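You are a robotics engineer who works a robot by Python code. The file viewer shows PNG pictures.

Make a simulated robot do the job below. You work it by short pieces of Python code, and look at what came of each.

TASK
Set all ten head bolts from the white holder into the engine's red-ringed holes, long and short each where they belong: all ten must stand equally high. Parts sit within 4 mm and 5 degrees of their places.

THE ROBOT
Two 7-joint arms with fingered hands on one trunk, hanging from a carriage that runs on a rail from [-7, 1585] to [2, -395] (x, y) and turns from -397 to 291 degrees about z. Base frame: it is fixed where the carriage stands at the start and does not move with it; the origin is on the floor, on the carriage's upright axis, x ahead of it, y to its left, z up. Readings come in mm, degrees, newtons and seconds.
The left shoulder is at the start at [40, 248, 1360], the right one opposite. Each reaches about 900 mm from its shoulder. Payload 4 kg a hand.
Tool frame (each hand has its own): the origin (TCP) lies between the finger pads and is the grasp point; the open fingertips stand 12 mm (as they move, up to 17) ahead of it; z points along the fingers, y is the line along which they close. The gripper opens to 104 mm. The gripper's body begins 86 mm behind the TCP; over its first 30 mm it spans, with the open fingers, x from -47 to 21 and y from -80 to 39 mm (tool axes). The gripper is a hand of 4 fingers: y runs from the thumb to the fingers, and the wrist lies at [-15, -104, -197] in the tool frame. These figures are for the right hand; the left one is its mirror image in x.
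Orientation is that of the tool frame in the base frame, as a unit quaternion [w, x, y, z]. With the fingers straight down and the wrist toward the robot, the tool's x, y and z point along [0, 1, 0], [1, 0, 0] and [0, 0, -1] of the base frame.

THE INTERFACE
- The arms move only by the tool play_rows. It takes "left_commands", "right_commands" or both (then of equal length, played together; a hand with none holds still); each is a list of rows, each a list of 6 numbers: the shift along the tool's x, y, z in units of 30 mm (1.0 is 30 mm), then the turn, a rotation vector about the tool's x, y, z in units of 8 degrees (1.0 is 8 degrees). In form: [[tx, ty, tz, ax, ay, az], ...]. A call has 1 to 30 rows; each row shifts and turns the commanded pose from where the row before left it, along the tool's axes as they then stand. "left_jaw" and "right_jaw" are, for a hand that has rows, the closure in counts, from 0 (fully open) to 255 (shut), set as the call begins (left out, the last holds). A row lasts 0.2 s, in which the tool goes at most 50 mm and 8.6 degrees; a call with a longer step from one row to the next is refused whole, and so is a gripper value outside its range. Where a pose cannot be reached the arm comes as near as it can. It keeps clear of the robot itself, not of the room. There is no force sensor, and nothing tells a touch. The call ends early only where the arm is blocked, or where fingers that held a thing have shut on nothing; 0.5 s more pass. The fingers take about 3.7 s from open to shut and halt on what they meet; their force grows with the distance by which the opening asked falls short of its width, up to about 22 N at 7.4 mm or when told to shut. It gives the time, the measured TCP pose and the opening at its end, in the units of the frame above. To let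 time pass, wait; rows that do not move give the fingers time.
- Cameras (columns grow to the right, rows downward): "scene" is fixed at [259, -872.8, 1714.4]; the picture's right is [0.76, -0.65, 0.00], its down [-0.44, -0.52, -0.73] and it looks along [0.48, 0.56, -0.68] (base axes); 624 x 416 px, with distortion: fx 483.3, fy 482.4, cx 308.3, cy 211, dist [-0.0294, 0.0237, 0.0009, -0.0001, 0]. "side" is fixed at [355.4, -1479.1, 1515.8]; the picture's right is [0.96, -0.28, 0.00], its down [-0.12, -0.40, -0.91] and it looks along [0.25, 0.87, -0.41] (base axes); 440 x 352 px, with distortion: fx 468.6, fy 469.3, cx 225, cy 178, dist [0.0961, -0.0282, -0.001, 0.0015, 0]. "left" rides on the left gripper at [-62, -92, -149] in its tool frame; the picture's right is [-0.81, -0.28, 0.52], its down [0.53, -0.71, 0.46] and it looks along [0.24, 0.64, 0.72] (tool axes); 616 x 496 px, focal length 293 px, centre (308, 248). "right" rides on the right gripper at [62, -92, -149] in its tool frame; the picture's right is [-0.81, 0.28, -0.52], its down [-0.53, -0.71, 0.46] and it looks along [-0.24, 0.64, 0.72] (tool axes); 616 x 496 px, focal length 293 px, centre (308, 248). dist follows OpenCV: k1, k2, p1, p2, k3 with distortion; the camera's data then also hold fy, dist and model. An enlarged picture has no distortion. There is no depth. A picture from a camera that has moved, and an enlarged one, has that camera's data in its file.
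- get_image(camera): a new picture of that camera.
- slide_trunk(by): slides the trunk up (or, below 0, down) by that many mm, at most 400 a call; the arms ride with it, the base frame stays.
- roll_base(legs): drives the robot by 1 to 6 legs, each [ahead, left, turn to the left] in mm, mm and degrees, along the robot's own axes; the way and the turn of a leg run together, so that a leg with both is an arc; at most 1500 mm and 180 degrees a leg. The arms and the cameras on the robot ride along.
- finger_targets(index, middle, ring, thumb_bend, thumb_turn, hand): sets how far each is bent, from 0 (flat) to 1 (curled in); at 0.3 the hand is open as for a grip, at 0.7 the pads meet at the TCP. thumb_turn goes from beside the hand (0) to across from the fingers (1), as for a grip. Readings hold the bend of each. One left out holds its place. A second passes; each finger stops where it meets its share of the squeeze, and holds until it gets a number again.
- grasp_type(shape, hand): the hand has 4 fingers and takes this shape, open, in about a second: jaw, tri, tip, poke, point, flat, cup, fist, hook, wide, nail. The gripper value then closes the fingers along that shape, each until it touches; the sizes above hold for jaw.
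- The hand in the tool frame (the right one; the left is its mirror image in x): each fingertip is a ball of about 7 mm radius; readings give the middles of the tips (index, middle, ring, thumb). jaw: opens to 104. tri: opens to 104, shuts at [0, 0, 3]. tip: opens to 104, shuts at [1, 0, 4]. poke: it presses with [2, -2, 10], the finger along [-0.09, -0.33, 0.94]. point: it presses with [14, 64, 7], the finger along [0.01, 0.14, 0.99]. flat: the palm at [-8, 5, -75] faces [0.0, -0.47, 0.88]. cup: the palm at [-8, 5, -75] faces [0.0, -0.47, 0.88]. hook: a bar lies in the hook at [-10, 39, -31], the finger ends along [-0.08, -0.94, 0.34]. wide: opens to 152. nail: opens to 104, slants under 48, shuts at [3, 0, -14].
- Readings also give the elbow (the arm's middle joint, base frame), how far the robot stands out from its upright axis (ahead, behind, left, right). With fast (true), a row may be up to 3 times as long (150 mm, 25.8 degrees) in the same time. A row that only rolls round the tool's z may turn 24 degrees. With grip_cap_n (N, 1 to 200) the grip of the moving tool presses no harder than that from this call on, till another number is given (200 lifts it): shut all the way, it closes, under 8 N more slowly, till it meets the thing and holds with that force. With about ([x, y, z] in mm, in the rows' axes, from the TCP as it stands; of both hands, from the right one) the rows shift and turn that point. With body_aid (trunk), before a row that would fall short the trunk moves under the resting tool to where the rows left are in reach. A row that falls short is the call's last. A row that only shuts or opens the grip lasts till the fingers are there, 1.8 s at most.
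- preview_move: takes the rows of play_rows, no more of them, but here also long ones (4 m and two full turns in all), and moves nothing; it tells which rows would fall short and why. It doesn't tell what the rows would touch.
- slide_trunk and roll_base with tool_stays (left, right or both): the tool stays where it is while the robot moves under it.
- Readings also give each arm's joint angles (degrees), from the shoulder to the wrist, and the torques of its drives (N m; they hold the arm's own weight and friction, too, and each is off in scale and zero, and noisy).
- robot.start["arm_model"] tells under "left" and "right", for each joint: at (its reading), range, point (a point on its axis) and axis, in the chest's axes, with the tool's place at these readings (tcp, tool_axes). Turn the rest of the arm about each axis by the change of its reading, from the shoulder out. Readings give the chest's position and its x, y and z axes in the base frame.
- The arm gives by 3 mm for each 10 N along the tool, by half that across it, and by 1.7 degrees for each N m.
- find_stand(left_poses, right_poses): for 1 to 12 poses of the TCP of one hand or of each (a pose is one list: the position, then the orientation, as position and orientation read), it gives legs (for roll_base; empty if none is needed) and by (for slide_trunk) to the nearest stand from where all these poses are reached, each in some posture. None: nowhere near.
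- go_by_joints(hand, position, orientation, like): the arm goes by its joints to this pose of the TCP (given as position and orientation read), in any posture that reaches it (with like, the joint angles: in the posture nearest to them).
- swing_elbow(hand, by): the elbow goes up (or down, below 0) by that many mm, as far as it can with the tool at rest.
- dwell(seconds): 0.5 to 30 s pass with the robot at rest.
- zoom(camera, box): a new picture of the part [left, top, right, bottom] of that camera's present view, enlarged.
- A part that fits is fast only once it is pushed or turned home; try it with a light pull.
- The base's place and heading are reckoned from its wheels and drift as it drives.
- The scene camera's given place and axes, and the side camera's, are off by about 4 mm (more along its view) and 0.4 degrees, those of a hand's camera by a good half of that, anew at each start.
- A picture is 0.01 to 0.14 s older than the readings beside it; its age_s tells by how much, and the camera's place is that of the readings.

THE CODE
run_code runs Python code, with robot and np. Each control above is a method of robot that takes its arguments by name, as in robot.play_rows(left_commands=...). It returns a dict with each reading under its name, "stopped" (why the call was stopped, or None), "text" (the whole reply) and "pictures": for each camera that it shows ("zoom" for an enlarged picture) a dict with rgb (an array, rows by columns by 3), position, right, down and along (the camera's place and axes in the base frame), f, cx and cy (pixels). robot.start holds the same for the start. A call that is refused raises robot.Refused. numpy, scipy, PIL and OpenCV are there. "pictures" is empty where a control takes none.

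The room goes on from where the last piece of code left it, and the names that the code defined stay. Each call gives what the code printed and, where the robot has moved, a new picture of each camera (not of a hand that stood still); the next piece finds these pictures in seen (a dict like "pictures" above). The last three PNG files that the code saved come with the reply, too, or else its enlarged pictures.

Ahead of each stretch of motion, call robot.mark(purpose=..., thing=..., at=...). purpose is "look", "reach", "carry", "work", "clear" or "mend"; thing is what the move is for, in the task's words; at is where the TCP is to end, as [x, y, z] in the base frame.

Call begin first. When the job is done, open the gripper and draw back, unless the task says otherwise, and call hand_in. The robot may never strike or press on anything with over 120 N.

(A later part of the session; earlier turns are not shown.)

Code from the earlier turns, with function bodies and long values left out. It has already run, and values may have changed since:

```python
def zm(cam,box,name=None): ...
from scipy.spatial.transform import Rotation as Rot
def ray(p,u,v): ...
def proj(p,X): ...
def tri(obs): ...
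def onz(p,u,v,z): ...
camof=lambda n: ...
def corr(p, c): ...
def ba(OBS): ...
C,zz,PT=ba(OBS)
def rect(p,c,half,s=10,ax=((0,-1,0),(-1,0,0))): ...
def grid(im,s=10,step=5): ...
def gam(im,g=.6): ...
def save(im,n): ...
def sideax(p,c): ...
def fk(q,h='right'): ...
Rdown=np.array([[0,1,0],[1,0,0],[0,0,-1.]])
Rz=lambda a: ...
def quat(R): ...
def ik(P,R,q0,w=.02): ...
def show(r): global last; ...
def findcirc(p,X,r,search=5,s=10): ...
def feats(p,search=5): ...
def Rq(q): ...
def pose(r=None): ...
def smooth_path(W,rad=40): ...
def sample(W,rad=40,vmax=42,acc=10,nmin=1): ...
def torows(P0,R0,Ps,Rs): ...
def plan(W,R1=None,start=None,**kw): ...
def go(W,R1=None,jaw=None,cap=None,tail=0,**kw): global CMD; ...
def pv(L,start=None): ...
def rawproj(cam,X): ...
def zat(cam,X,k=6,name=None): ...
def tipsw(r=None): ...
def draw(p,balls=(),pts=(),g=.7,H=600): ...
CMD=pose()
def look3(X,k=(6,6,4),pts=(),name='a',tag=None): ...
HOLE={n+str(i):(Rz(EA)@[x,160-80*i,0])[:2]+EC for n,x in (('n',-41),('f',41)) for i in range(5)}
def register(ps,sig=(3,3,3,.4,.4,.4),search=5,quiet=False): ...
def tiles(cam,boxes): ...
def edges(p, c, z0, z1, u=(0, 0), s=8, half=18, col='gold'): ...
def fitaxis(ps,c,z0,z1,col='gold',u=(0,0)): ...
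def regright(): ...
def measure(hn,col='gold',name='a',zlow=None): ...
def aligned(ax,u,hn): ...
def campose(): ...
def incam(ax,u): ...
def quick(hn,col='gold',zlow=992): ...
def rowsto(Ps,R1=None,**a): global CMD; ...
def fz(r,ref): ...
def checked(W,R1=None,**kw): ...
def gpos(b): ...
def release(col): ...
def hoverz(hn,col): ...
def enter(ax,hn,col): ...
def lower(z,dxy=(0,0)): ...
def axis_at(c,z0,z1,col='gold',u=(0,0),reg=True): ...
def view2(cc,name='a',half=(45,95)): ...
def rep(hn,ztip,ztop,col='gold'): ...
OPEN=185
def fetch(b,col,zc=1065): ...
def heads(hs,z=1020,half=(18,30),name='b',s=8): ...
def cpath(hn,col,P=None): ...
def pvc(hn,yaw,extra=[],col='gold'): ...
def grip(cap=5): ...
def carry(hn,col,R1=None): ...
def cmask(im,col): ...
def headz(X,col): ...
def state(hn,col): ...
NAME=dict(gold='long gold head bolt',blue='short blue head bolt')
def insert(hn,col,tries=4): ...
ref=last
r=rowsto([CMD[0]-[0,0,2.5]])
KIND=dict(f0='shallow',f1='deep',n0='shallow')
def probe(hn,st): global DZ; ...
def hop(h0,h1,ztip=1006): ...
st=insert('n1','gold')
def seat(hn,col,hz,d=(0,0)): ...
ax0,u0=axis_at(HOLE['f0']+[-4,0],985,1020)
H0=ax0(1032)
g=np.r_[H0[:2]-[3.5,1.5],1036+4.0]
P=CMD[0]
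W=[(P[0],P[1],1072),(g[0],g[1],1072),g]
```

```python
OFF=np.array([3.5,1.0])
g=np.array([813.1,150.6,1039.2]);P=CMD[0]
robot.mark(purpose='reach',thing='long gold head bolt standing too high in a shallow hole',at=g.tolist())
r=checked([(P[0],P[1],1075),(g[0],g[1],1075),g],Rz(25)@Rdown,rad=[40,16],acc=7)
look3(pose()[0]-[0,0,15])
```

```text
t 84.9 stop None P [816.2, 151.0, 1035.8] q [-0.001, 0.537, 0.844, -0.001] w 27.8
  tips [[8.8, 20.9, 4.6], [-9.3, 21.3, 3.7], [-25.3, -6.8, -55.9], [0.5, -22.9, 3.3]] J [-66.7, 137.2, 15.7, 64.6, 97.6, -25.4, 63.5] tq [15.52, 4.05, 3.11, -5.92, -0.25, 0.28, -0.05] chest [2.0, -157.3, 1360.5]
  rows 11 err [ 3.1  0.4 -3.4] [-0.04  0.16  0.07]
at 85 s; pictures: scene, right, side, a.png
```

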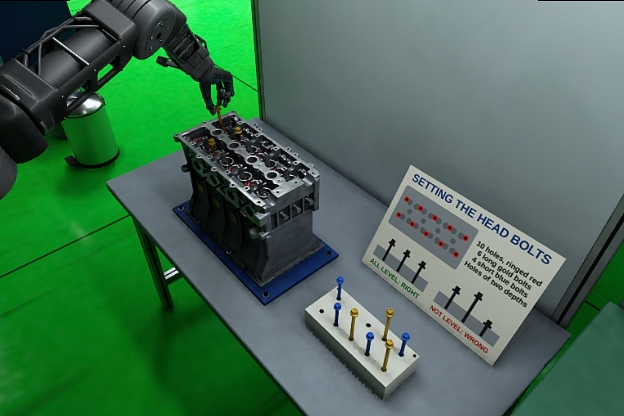

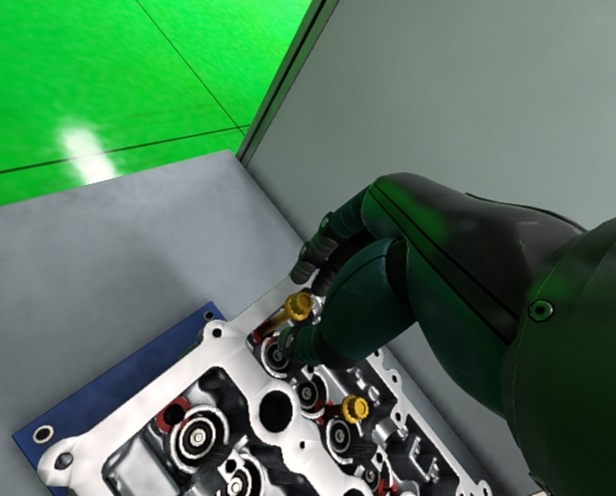

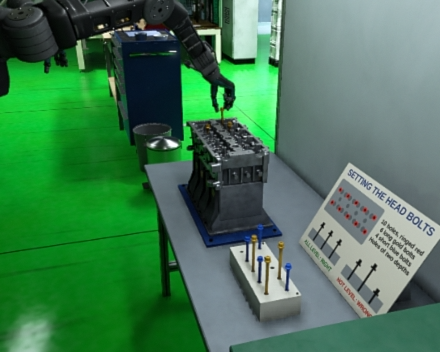

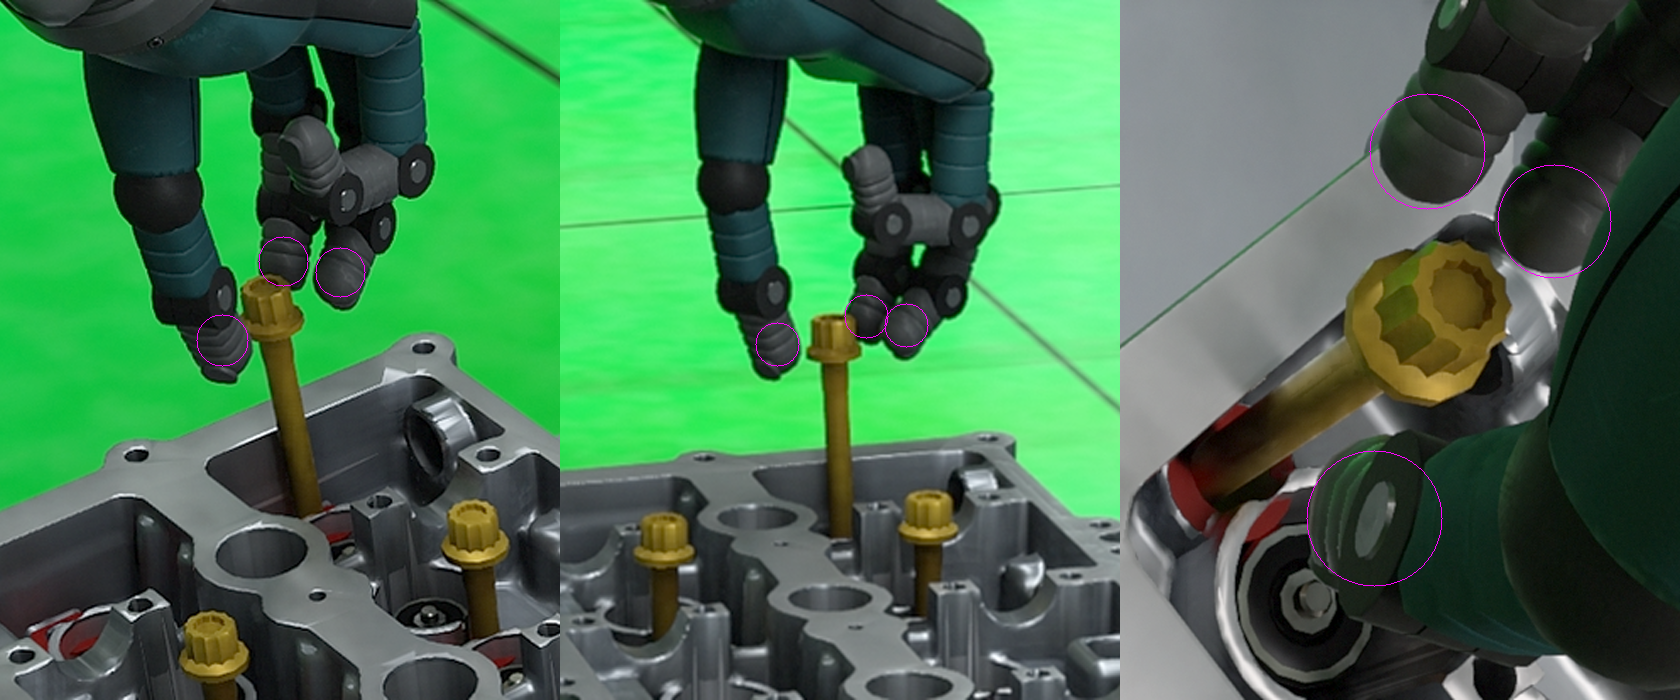

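```python
grip()
P=CMD[0];h=HOLE['f2']-OFF;tg=np.r_[h,1144]
robot.mark(purpose='carry',thing='long gold head bolt from the shallow hole to the next hole',at=tg.tolist())
checked([(P[0]+2,P[1]-3,1188),(h[0],h[1],1188),tg],Rdown,rad=[28,28],acc=7,vmax=28)
st=insert('f2','gold')
if st: k=probe('f2',st);view2(np.r_[HOLE['f2'],1020],'b',half=(45,50))
```

```text
t 87.2 stop None P [816.2, 151.6, 1038.3] q [0.001, 0.536, 0.844, 0.001] w 7.9
  tips [[8.5, 10.7, 4.0], [-8.0, 10.1, 3.1], [-25.7, -4.6, -62.4], [0.8, -11.1, 2.8]] J [-66.5, 137.2, 15.5, 64.9, 97.1, -25.2, 64.1] tq [13.96, 4.32, 2.32, -4.43, -0.02, 0.0, -0.09] chest [2.3, -157.3, 1360.5]
t 91.6 stop None P [818.5, -12.6, 1141.4] q [0.001, 0.708, 0.706, 0.0] w 7.8
  tips [[8.3, 10.6, 3.8], [-8.7, 8.8, 4.4], [-25.2, -3.4, -64.0], [0.8, -11.1, 2.8]] J [-25.5, 123.2, -6.5, 90.1, 80.6, -47.0, 85.8] tq [10.53, 11.76, 4.59, -4.91, -0.55, -0.07, -0.01] chest [1.9, -157.3, 1360.3]
  rows 16 err [ 1.22  0.38 -2.6 ] [-0.08 -0.08 -0.16]
  reg n 33 c [-1.09 -0.77  1.67 -0.14  0.05  0.02] med 0.09
  axis fit [(121, -0.07, 0.12), (125, 0.08, 0.12), (95, 0.04, 0.09)]
  head-hole [0.18 0.88] tip-hole [-6.2  2.2] tilt [ 2.26 -0.47] head-TCP [2.46 1.5 ]
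  head z 1138.5 cmd z 1144.0
t 92.5 stop None P [820.1, -13.6, 1137.7] q [0.017, 0.707, 0.707, 0.009] w 7.6
  tips [[8.3, 10.6, 3.8], [-8.7, 8.8, 4.4], [-25.2, -3.4, -64.0], [0.8, -11.1, 2.8]] J [-25.6, 123.9, -7.4, 91.7, 76.9, -46.5, 89.8] tq [10.52, 10.97, 4.67, -5.09, -0.51, 0.0, -0.03] chest [1.9, -157.4, 1360.3]
  rows 3 err [ 3.    0.26 -2.85] [-0.18  0.15 -0.  ]
  reg n 29 c [-1.65  0.07  0.63 -0.15  0.17 -0.09] med 0.1
  axis fit [(119, -0.06, 0.12), (123, 0.08, 0.11), (113, 0.03, 0.1)]
  head-hole [-0.13  0.37] tip-hole [-1.14  1.96] tilt [ 0.36 -0.56] head-TCP [0.55 1.99]
  head z 1136.1 cmd z 1140.5
t 93.8 stop None P [819.3, -14.8, 1121.4] q [0.015, 0.708, 0.706, 0.009] w 5.6
  tips [[8.3, 10.6, 3.8], [-8.7, 8.8, 4.4], [-25.2, -3.4, -64.0], [-1.5, -10.8, 2.3]] J [-28.0, 123.0, -6.9, 91.4, 74.8, -45.5, 91.7] tq [10.39, 11.07, 4.66, -4.89, -0.55, 0.05, -0.02] chest [1.9, -157.4, 1360.3]
  rows 5 err [ 1.17  0.84 -2.01] [-0.02  0.31 -0.16]
  reg n 35 c [-1.73  1.17  1.54 -0.1   0.05 -0.04] med 0.08
  axis fit [(99, -0.02, 0.11), (107, 0.04, 0.15), (100, 0.01, 0.09)]
  head-hole [ 0.82 -2.95] tip-hole [1.12 1.2 ] tilt [-0.1  -1.47] head-TCP [ 2.3  -0.12]
  head z 1118.2 cmd z 1123.4
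entered? F 0.1 e [1.11 1.16] tip z 956.1693986005087
t 95.9 stop None P [817.2, -14.3, 1033.3] q [0.015, 0.708, 0.706, 0.009] w 5.6
  tips [[8.3, 10.6, 3.8], [-8.7, 8.8, 4.4], [-25.2, -3.4, -64.0], [-1.5, -10.8, 2.3]] J [-45.1, 122.0, 0.0, 87.7, 66.1, -40.2, 103.1] tq [11.29, 8.86, 4.11, -5.04, -0.48, -0.08, -0.01] chest [1.6, -156.8, 1357.7]
  rows 9 err [-0.27 -0.96 -3.24] [-0.02  0.31 -0.16]
F at 1036.544249262274 0.9202619491387432
PROBE f2 F 0.9 head z 1032.9 deep
at 96 s; pictures: scene, right, side, a.png, b.png
```

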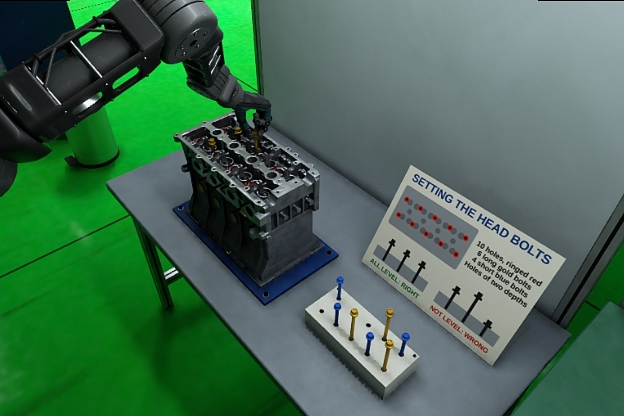

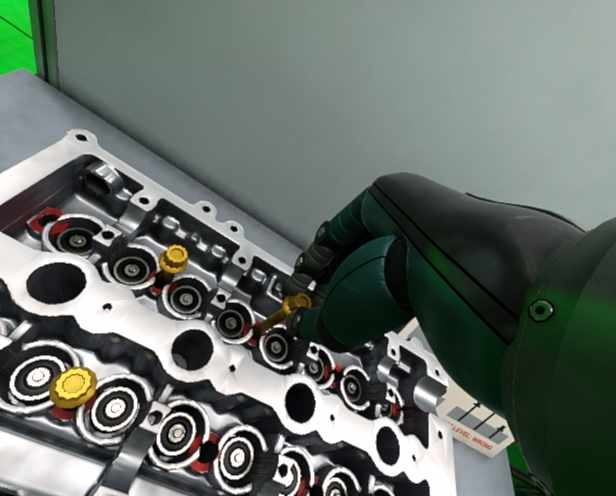

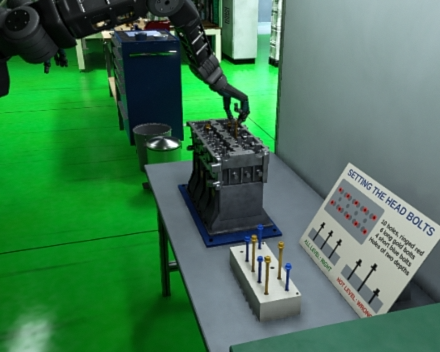

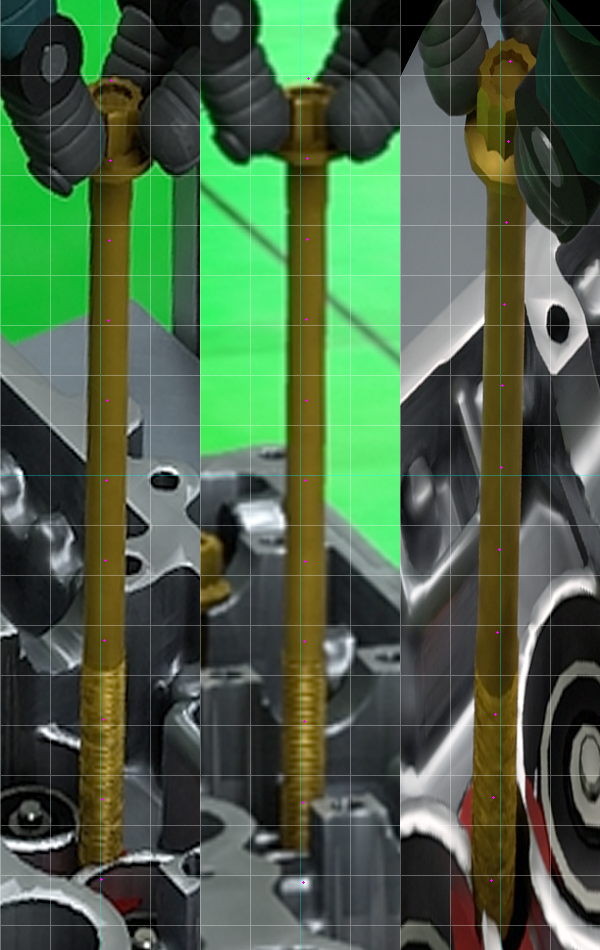

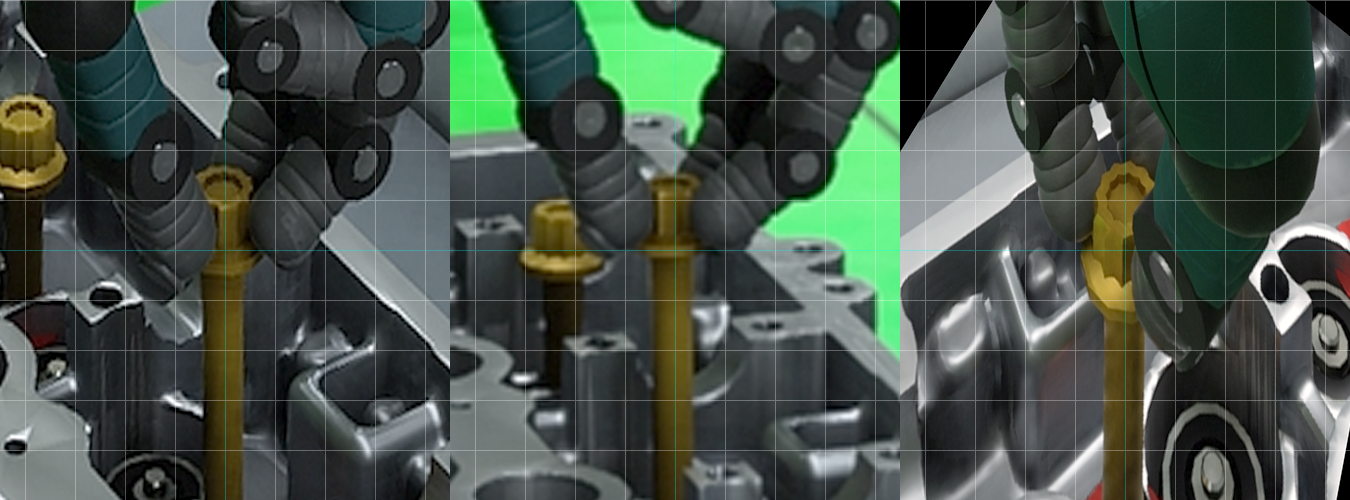

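```python
seat('f2','gold',1032.9)
fetch('F3','long gold',zc=1060)
print(last['right_elbow'])
look3(pose()[0]-[0,0,15])
```

```text
t 97.3 stop None P [818.9, -14.4, 1006.6] q [0.015, 0.708, 0.706, 0.009] w 6.1
  tips [[8.8, 10.1, 4.0], [-8.7, 8.8, 4.4], [-25.2, -3.4, -64.0], [-1.5, -10.8, 2.3]] J [-51.4, 122.9, 2.0, 85.5, 64.0, -37.7, 107.0] tq [11.49, 7.85, 3.74, -5.06, -0.49, -0.17, -0.01] chest [1.6, -156.8, 1358.1]
  rows 5 err [ 1.43 -1.06 -1.34] [-0.02  0.31 -0.16]
SEAT F 0.6 head 1004.6
t 99.3 stop None P [819.5, -13.1, 1007.8] q [0.017, 0.708, 0.706, 0.009] w 28.0
  tips [[9.4, 22.0, 4.9], [-9.1, 20.6, 4.5], [-25.2, -6.7, -55.8], [0.0, -23.5, 3.1]] J [-51.1, 122.9, 2.0, 85.5, 64.1, -37.8, 106.8] tq [11.68, 7.62, 3.39, -4.2, -0.41, -0.26, -0.03] chest [1.7, -156.8, 1358.1]
  rows 4 err [ 2.03  0.24 -2.14] [-0.18  0.15 -0.17]
released, head 1003.9
t 104.6 stop None P [778.0, -531.7, 868.1] q [0.002, 0.706, 0.708, -0.003] w 28.1
  tips [[9.4, 22.0, 4.9], [-9.1, 20.6, 4.5], [-25.2, -6.7, -55.8], [0.0, -23.5, 3.1]] J [-40.0, 32.3, 65.5, 63.5, 57.9, -42.3, -12.9] tq [-4.56, 11.27, 4.35, 5.62, 0.06, 0.62, -0.02] chest [1.3, -158.0, 1359.3]
  rows 20 err [ 1.81 -0.7   0.84] [-0.41  0.08  0.16]
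[341.3, -468.6, 1152.2]
at 105 s; pictures: scene, right, side, a.png
```

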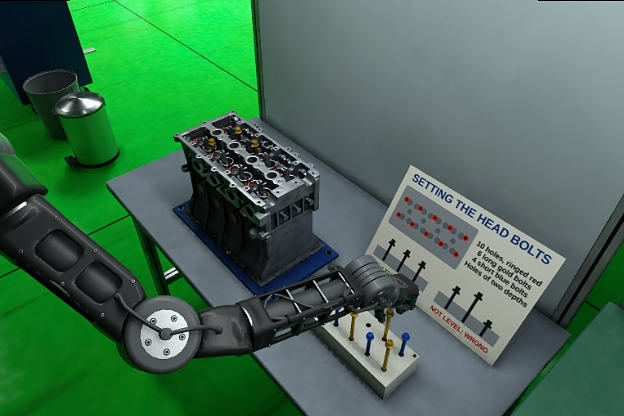

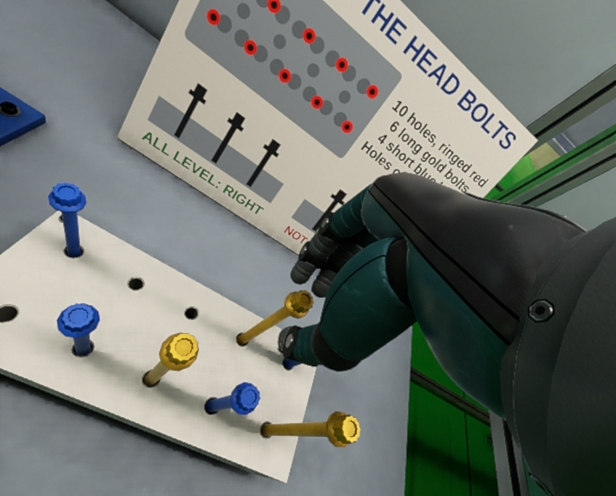

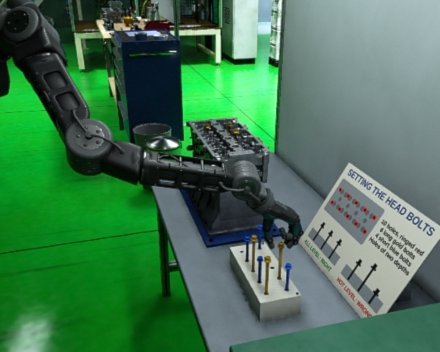

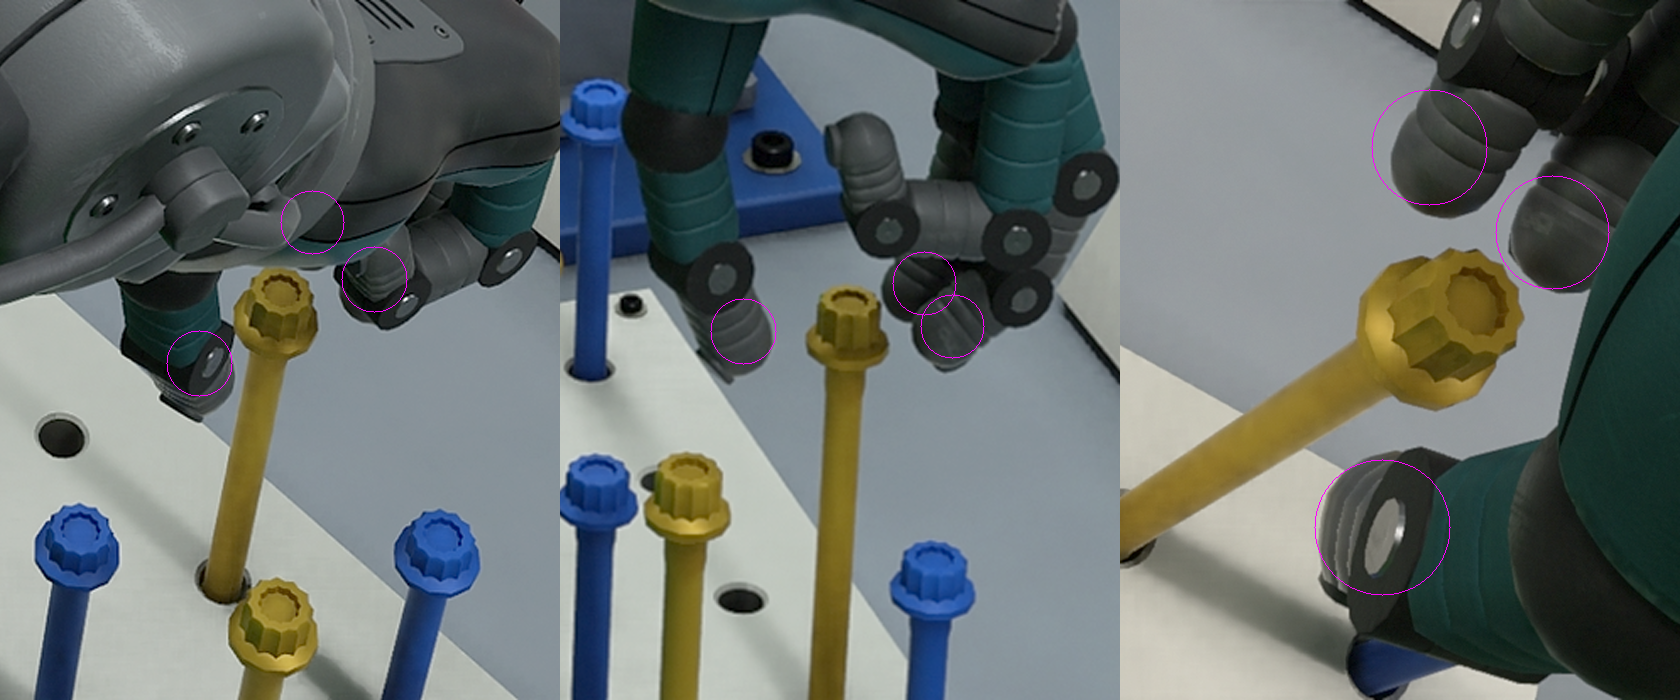

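```python
def gpos(b): return PT[b+'t']+[-2.5,.2,-.4]
grip();carry('n2','gold')
st=insert('n2','gold')
if st: k=probe('n2',st);view2(np.r_[HOLE['n2'],1020],'b',half=(45,50))
```

```text
t 106.1 stop None P [777.3, -532.2, 869.7] q [0.003, 0.707, 0.707, -0.002] w 4.9
  tips [[9.3, 7.2, 5.2], [-9.1, 11.0, 4.2], [-25.3, -6.2, -59.4], [0.0, -11.7, 2.7]] J [-40.1, 32.3, 65.6, 63.6, 57.8, -42.4, -12.8] tq [-4.86, 9.76, 4.13, 5.09, 0.1, 0.37, -0.09] chest [1.6, -158.0, 1359.3]
t 111.3 stop None P [735.9, -12.7, 1141.5] q [0.002, 0.707, 0.707, -0.003] w 4.9
  tips [[8.7, 6.8, 4.2], [-9.3, 10.4, 3.9], [-24.9, -5.4, -64.4], [-0.8, -10.9, 2.9]] J [-38.4, 89.2, 35.7, 108.1, 51.8, -82.1, 83.0] tq [7.45, 10.26, 6.75, 0.08, -0.63, 0.13, -0.02] chest [1.3, -158.0, 1358.9]
  rows 24 err [ 0.62  0.45 -1.5 ] [-0.41  0.08 -0.  ]
  reg n 43 c [-1.49 -0.58  0.92 -0.08  0.11  0.08] med 0.08
  axis fit [0, (122, 0.01, 0.13), (91, 0.02, 0.1)]
  head-hole [-0.94 -1.65] tip-hole [-9.84  5.71] tilt [ 3.15 -2.6 ] head-TCP [ 1.94 -1.1 ]
  head z 1139.8 cmd z 1143.0
t 112.2 stop None P [737.6, -11.1, 1135.7] q [0.037, 0.707, 0.706, 0.0] w 4.9
  tips [[8.7, 6.8, 4.2], [-9.3, 10.4, 3.9], [-24.9, -5.4, -64.4], [-0.8, -10.9, 2.9]] J [-39.7, 92.0, 34.0, 108.6, 49.3, -82.5, 85.8] tq [8.57, 9.43, 6.97, 0.3, -0.76, -0.08, -0.06] chest [1.3, -158.0, 1358.8]
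  rows 3 err [ 1.38  0.39 -2.47] [-0.4   0.14 -0.1 ]
  reg n 49 c [-2.25 -0.08  0.59 -0.06  0.04 -0.04] med 0.08
  axis fit [(2, -0.08, 0.01), (120, -0.0, 0.12), (91, 0.03, 0.09)]
  head-hole [-0.02  0.88] tip-hole [-1.15  2.66] tilt [ 0.4  -0.63] head-TCP [ 1.16 -0.17]
  head z 1133.7 cmd z 1138.2
t 113.6 stop None P [740.0, -12.3, 1121.5] q [0.036, 0.707, 0.707, 0.001] w 4.9
  tips [[8.7, 6.8, 4.2], [-9.3, 10.4, 3.9], [-24.9, -5.4, -64.4], [-0.8, -10.9, 2.9]] J [-40.6, 92.0, 32.7, 108.2, 48.4, -80.6, 87.0] tq [7.92, 9.85, 6.68, -0.11, -0.66, 0.02, -0.02] chest [1.3, -158.0, 1358.9]
  rows 5 err [ 2.73  1.61 -1.97] [-0.24  0.14 -0.01]
  reg n 45 c [ 0.04  2.09  1.63 -0.01  0.09  0.07] med 0.09
  axis fit [(2, 0.04, 0.0), (106, -0.0, 0.12), (92, -0.0, 0.08)]
  head-hole [ 1.27 -2.05] tip-hole [-0.41 -0.23] tilt [ 0.59 -0.65] head-TCP [ 0.05 -1.9 ]
  head z 1119.5 cmd z 1123.5
entered? F 0.7 e [-0.39 -0.24] tip z 957.5473876618628
t 115.7 stop None P [738.1, -12.3, 1032.1] q [0.036, 0.707, 0.707, 0.001] w 4.8
  tips [[8.7, 6.8, 4.2], [-9.3, 10.4, 3.9], [-24.9, -5.4, -64.4], [-0.8, -10.9, 2.9]] J [-50.7, 99.8, 25.4, 104.4, 45.9, -67.7, 100.7] tq [8.94, 8.22, 6.09, -0.7, -0.72, -0.18, -0.02] chest [1.3, -158.0, 1358.8]
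  rows 9 err [ 1.83 -0.02 -3.12] [-0.24  0.14 -0.01]
F at 1035.2202039643944 0.5190323437971681
PROBE n2 F 0.5 head z 1031.0 deep
at 116 s; pictures: scene, right, side, a.png, b.png
```

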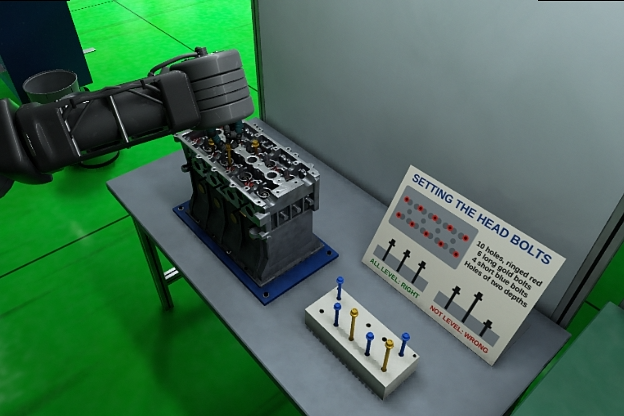

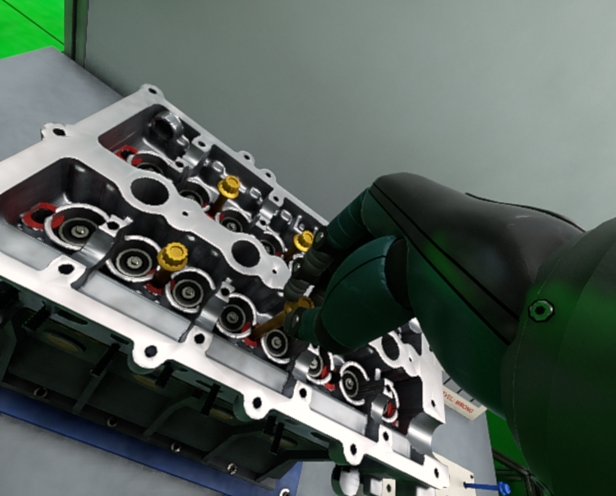

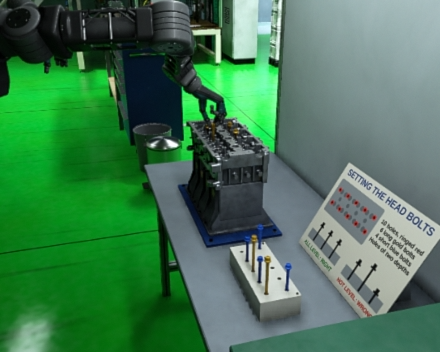

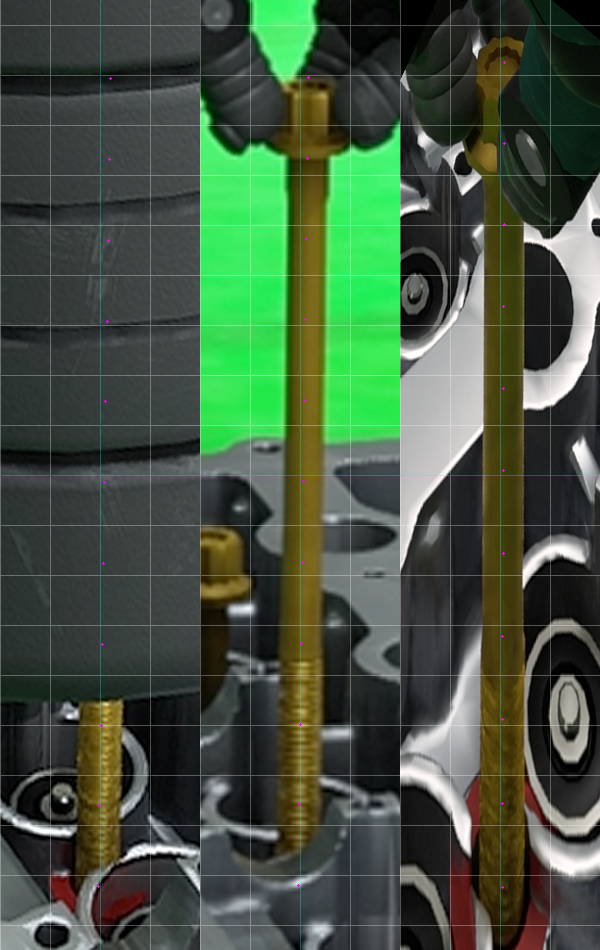

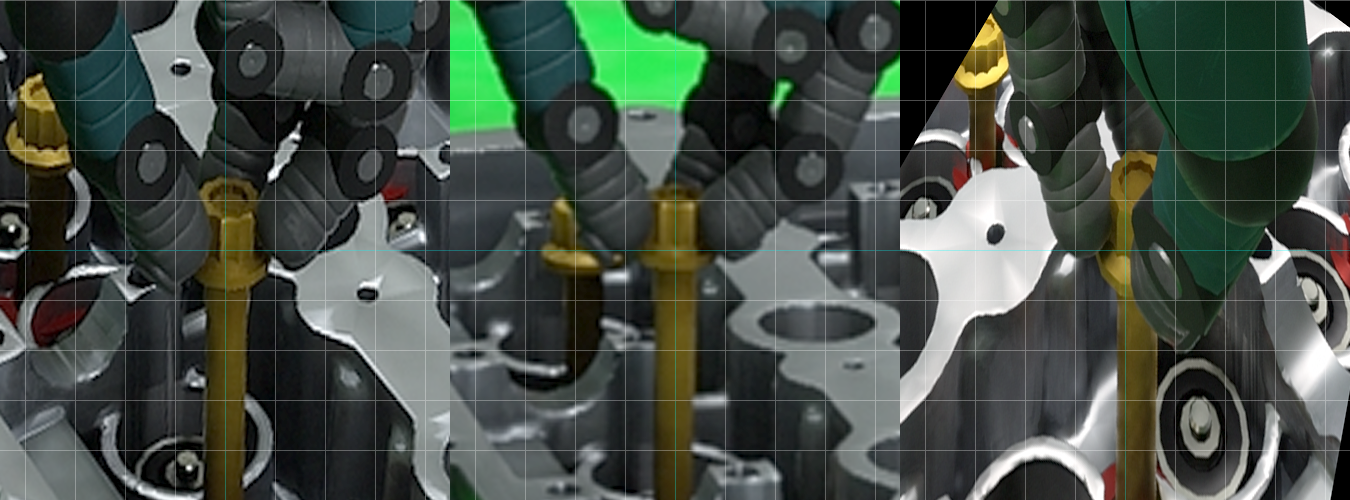

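```python
seat('n2','gold',1031.0)
fetch('N2','long gold',zc=1060)
print(last['right_elbow'])
look3(pose()[0]-[0,0,15])
```

```text
t 117.0 stop None P [736.9, -11.9, 1006.3] q [0.036, 0.707, 0.707, 0.001] w 4.8
  tips [[8.7, 6.8, 4.2], [-9.3, 10.4, 3.9], [-24.9, -5.4, -64.4], [-0.8, -10.9, 2.9]] J [-51.7, 105.4, 19.3, 102.5, 46.5, -62.2, 107.1] tq [9.09, 7.95, 5.72, -1.31, -0.64, -0.27, -0.01] chest [1.3, -157.9, 1359.1]
  rows 5 err [ 0.63  0.38 -2.22] [-0.24  0.14 -0.01]
SEAT F 0.5 head 1005.1
t 119.0 stop None P [736.6, -12.9, 1008.1] q [0.036, 0.707, 0.707, 0.001] w 27.8
  tips [[9.5, 21.0, 4.0], [-8.9, 21.3, 4.0], [-25.0, -6.5, -54.8], [-0.1, -23.1, 3.0]] J [-51.4, 105.3, 19.3, 102.6, 46.5, -62.4, 106.9] tq [9.56, 7.33, 5.38, -0.96, -0.47, -0.31, -0.08] chest [1.4, -158.0, 1359.2]
  rows 4 err [ 0.33 -0.62 -2.42] [-0.24  0.14 -0.01]
released, head 1004.9
t 123.2 stop None P [719.4, -482.9, 865.7] q [0.004, 0.707, 0.707, 0.0] w 27.8
  tips [[9.5, 21.0, 4.0], [-8.9, 21.3, 4.0], [-25.0, -6.5, -54.8], [-0.1, -23.1, 3.0]] J [-43.4, 20.1, 63.7, 84.3, 46.8, -44.0, 0.2] tq [-4.97, 8.33, 4.83, 6.1, -0.03, 0.59, -0.01] chest [1.4, -158.0, 1359.0]
  rows 19 err [-0.43 -1.76 -1.37] [-0.32 -0.32 -0.  ]
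[265.7, -471.9, 1137.3]
at 123 s; pictures: scene, right, side, a.png
```

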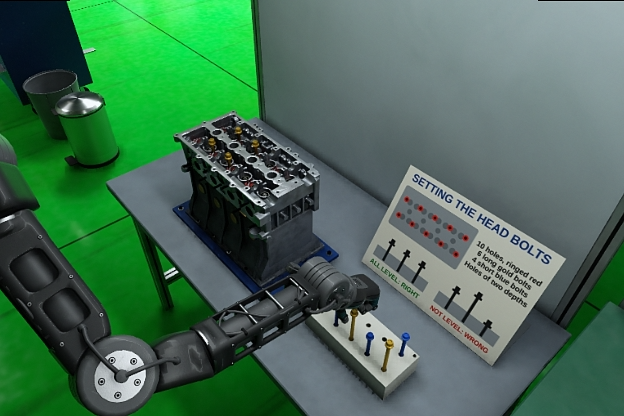

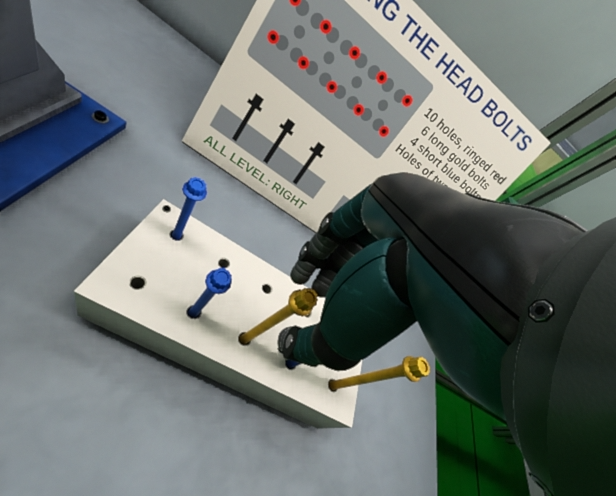

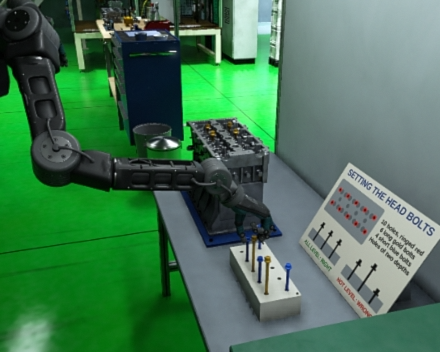

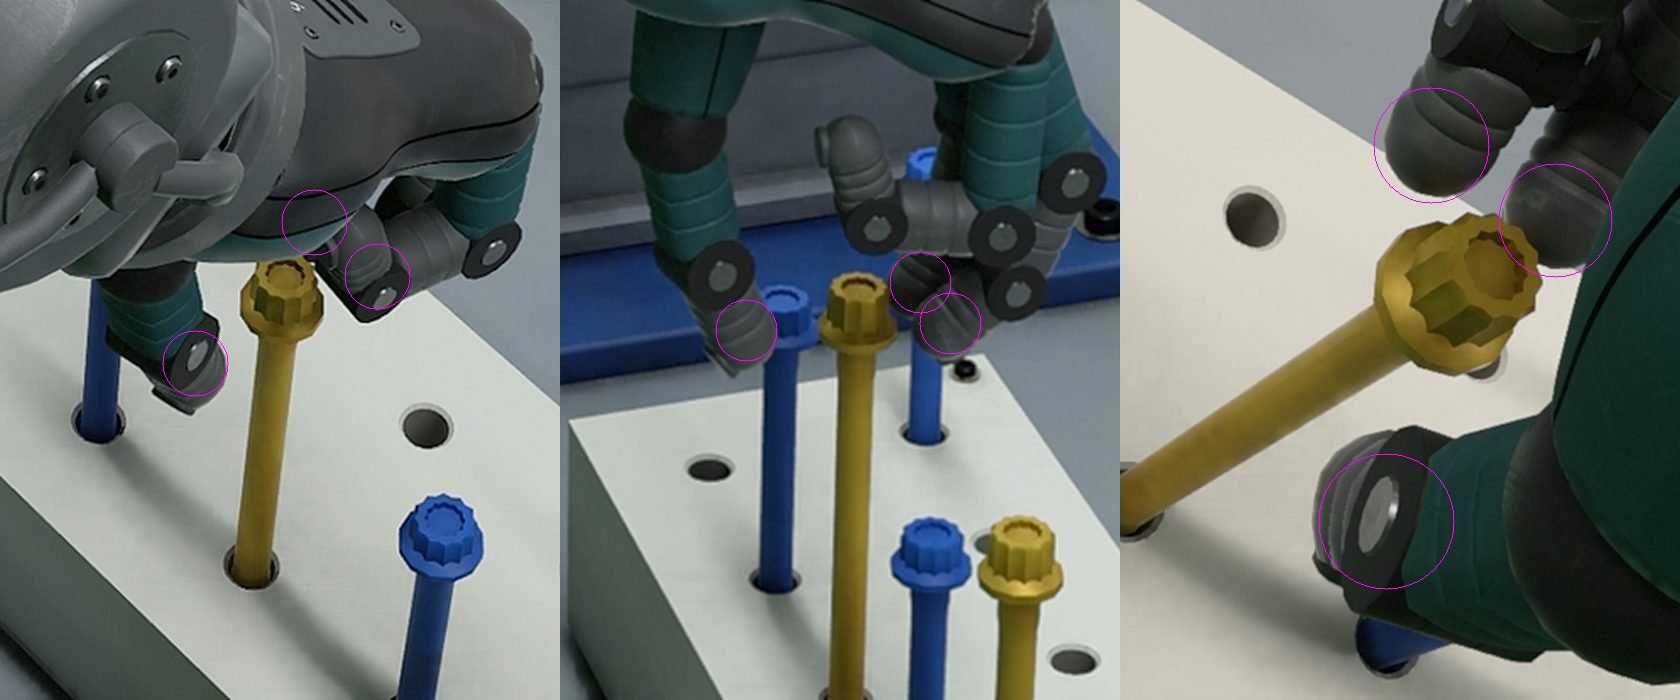

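```python
def gpos(b): return PT[b+'t']+[-2.1,.4,-.1]
Rpre=Rot.from_euler('y',-2,degrees=True).as_matrix()@Rdown
grip();carry('f3','gold',Rpre)
st=insert('f3','gold')
if st: k=probe('f3',st);view2(np.r_[HOLE['f3'],1020],'b',half=(45,50))
```

```text
t 124.7 stop None P [721.1, -481.5, 866.8] q [0.001, 0.708, 0.706, 0.001] w 7.9
  tips [[9.2, 10.0, 5.6], [-8.6, 11.9, 3.9], [-24.7, -6.8, -59.5], [0.3, -12.5, 3.0]] J [-43.5, 20.2, 63.8, 84.2, 47.2, -44.3, 0.2] tq [-5.68, 8.27, 4.64, 5.55, -0.03, 0.45, -0.07] chest [1.4, -158.0, 1359.0]
t 129.3 stop None P [817.3, -94.1, 1140.2] q [0.014, 0.709, 0.705, 0.011] w 7.4
  tips [[8.6, 7.5, 2.6], [-9.7, 11.1, 3.7], [-24.4, -4.8, -63.9], [-0.3, -10.7, 3.2]] J [-39.6, 77.3, 44.1, 99.0, 45.8, -77.4, 64.6] tq [5.82, 10.88, 7.06, 2.13, -0.68, 0.36, -0.06] chest [1.3, -158.0, 1359.2]
  rows 21 err [-0.14 -1.12 -2.8 ] [-0.24 -0.03 -0.33]
  reg n 33 c [-0.67  0.13  1.28 -0.06 -0.07 -0.  ] med 0.08
  axis fit [(120, -0.01, 0.09), (126, 0.03, 0.13), (113, 0.01, 0.09)]
  head-hole [-1.94 -3.25] tip-hole [ 2.84 -3.37] tilt [-1.69  0.04] head-TCP [ 1.7  -1.13]
  head z 1139.7 cmd z 1143.0
t 130.2 stop None P [820.6, -89.8, 1136.3] q [0.002, 0.708, 0.706, 0.001] w 7.9
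  tips [[9.2, 9.4, 3.7], [-9.8, 10.7, 2.8], [-24.4, -4.8, -63.9], [0.0, -10.9, 2.8]] J [-39.2, 79.2, 42.6, 96.7, 48.8, -76.5, 64.4] tq [6.67, 11.42, 6.77, 1.26, -0.5, 0.19, -0.07] chest [1.3, -157.9, 1359.2]
  rows 3 err [ 1.22 -0.07 -2.03] [-0.12  0.07 -0.16]
  reg n 34 c [-0.47  1.45  0.11  0.08  0.05  0.19] med 0.08
  axis fit [(118, 0.01, 0.1), (122, 0.02, 0.11), (91, 0.0, 0.09)]
  head-hole [1.08 1.01] tip-hole [-1.   -7.96] tilt [0.73 3.17] head-TCP [ 1.42 -1.17]
  head z 1135.1 cmd z 1138.3
t 131.1 stop None P [819.4, -89.7, 1135.8] q [-0.012, 0.708, 0.705, 0.023] w 7.0
  tips [[9.2, 9.4, 3.7], [-9.8, 10.7, 2.8], [-24.4, -4.8, -63.9], [0.1, -11.1, 2.8]] J [-38.7, 76.5, 43.6, 98.1, 47.7, -75.2, 64.6] tq [5.84, 11.06, 6.82, 2.03, -0.63, 0.41, -0.03] chest [1.4, -158.0, 1359.2]
  rows 3 err [ 1.09  1.04 -2.48] [-0.37  0.16 -0.23]
  reg n 35 c [-1.72  0.41  1.5  -0.34  0.06 -0.11] med 0.1
  axis fit [(116, -0.01, 0.11), (121, 0.03, 0.12), (103, 0.01, 0.1)]
  head-hole [-0.39  0.55] tip-hole [ 2.17 -1.68] tilt [-0.91  0.79] head-TCP [ 1.15 -1.73]
  head z 1134.5 cmd z 1138.3
t 132.5 stop None P [817.4, -88.4, 1121.0] q [-0.012, 0.708, 0.705, 0.022] w 6.9
  tips [[9.2, 9.4, 3.7], [-9.8, 10.7, 2.8], [-24.4, -4.8, -63.9], [0.1, -11.1, 2.8]] J [-38.9, 76.4, 41.6, 98.2, 46.9, -73.6, 66.2] tq [5.73, 10.95, 6.99, 1.71, -0.6, 0.37, -0.03] chest [1.3, -158.0, 1359.2]
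  rows 5 err [ 1.07  0.8  -1.83] [-0.45  0.24 -0.23]
  reg n 30 c [-1.43  1.76 -0.49 -0.08  0.01  0.08] med 0.1
  axis fit [(104, -0.02, 0.11), (106, 0.05, 0.15), (84, 0.0, 0.1)]
  head-hole [-2.76  2.68] tip-hole [-0.01 -0.21] tilt [-0.97  1.02] head-TCP [ 0.78 -0.9 ]
  head z 1119.8 cmd z 1122.8
entered? F -0.0 e [-0.05 -0.18] tip z 957.7928953330027
t 134.8 stop None P [819.2, -91.6, 1031.4] q [-0.013, 0.709, 0.705, 0.027] w 8.0
  tips [[8.6, 7.0, 3.6], [-8.0, 10.7, 4.4], [-24.4, -4.8, -63.9], [-1.2, -10.6, 3.3]] J [-42.6, 79.2, 29.9, 94.2, 44.1, -60.2, 75.9] tq [6.15, 10.6, 6.68, 0.93, -0.5, 0.32, -0.09] chest [1.9, -156.5, 1358.0]
  rows 9 err [ 0.68 -0.27 -2.93] [ 0.03 -0.08 -0.32]
F at 1034.3340561035207 0.7148076215086713
PROBE f3 F 0.7 head z 1031.6 deep
at 135 s; pictures: scene, right, side, a.png, b.png
```

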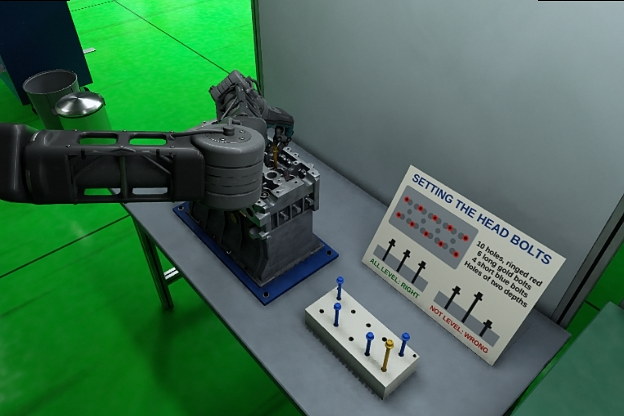

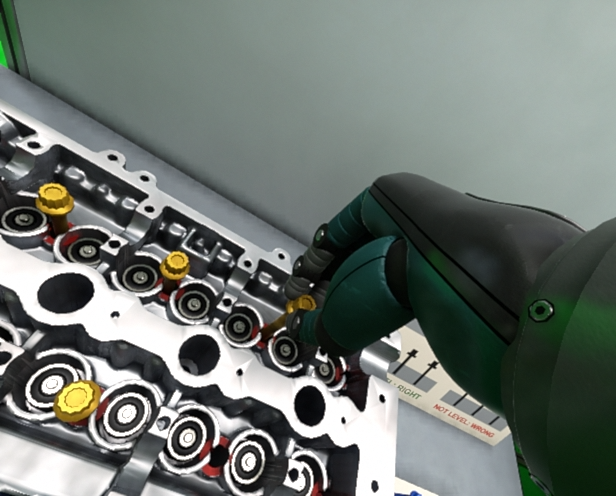

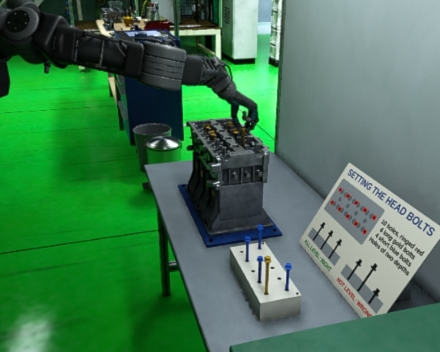

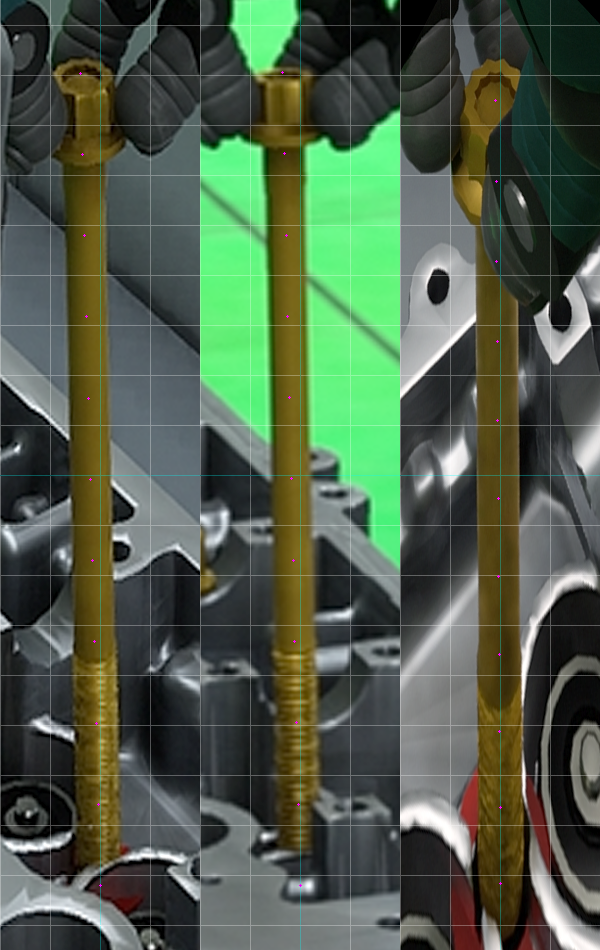

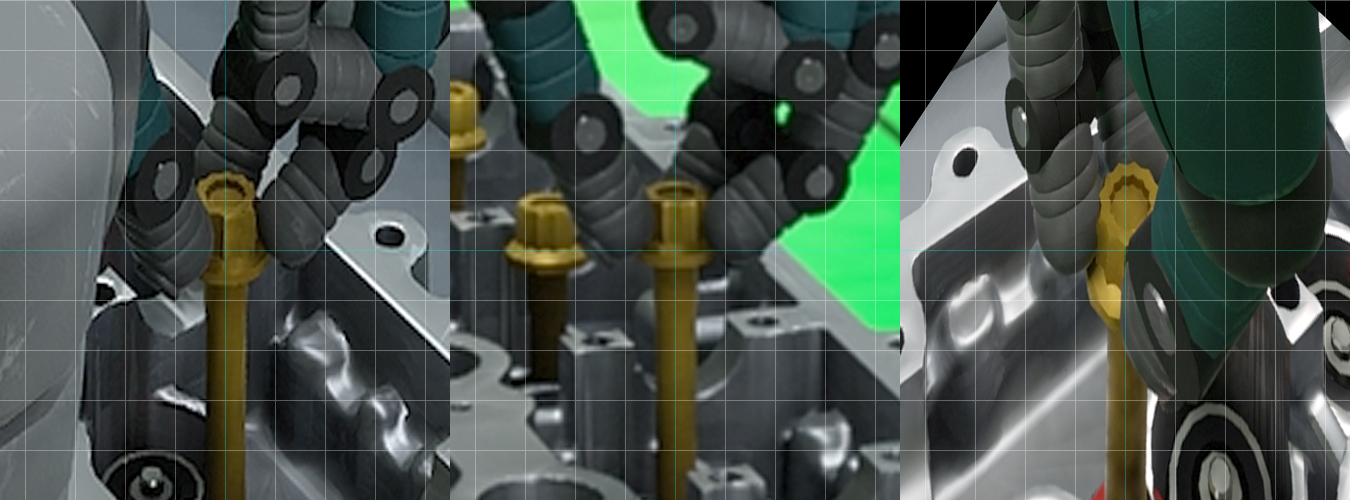

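```python
seat('f3','gold',1031.6)
fetch('N4','long gold',zc=1060)
print(last['right_elbow'])
look3(pose()[0]-[0,0,15])
```

```text
t 136.3 stop None P [817.9, -91.4, 1006.1] q [-0.013, 0.709, 0.705, 0.027] w 6.2
  tips [[8.6, 9.3, 4.2], [-7.6, 11.4, 3.5], [-24.4, -4.8, -63.9], [0.1, -11.5, 3.5]] J [-44.0, 82.5, 24.5, 92.4, 43.8, -55.0, 81.3] tq [6.34, 10.78, 6.39, 0.59, -0.51, 0.22, -0.01] chest [0.8, -157.8, 1359.6]
  rows 5 err [-0.62 -0.07 -0.93] [ 0.03 -0.08 -0.32]
SEAT F 0.4 head 1004.1
t 138.1 stop None P [819.2, -91.8, 1006.8] q [-0.013, 0.709, 0.705, 0.027] w 28.5
  tips [[9.7, 22.0, 4.2], [-7.9, 22.2, 3.6], [-25.3, -7.2, -55.7], [-0.9, -22.4, 3.0]] J [-43.8, 82.4, 24.7, 92.4, 43.8, -55.2, 81.1] tq [6.41, 10.08, 6.41, 0.85, -0.45, 0.07, -0.08] chest [0.9, -157.8, 1359.6]
  rows 4 err [ 0.68 -0.47 -2.23] [ 0.03 -0.08 -0.32]
released, head 1003.9
t 142.2 stop None P [720.5, -580.9, 866.8] q [0.002, 0.707, 0.707, 0.0] w 28.4
  tips [[9.7, 22.0, 4.2], [-7.9, 22.2, 3.6], [-25.3, -7.2, -55.7], [-0.9, -22.4, 3.0]] J [-42.0, 24.1, 73.7, 67.2, 61.2, -45.2, -23.0] tq [-6.69, 9.9, 4.44, 6.4, 0.14, 0.57, 0.0] chest [0.9, -157.7, 1359.8]
  rows 19 err [-0.32  0.18 -0.57] [-0.16 -0.16  0.  ]
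[294.9, -473.7, 1142.2]
at 142 s; pictures: scene, right, side, a.png
```

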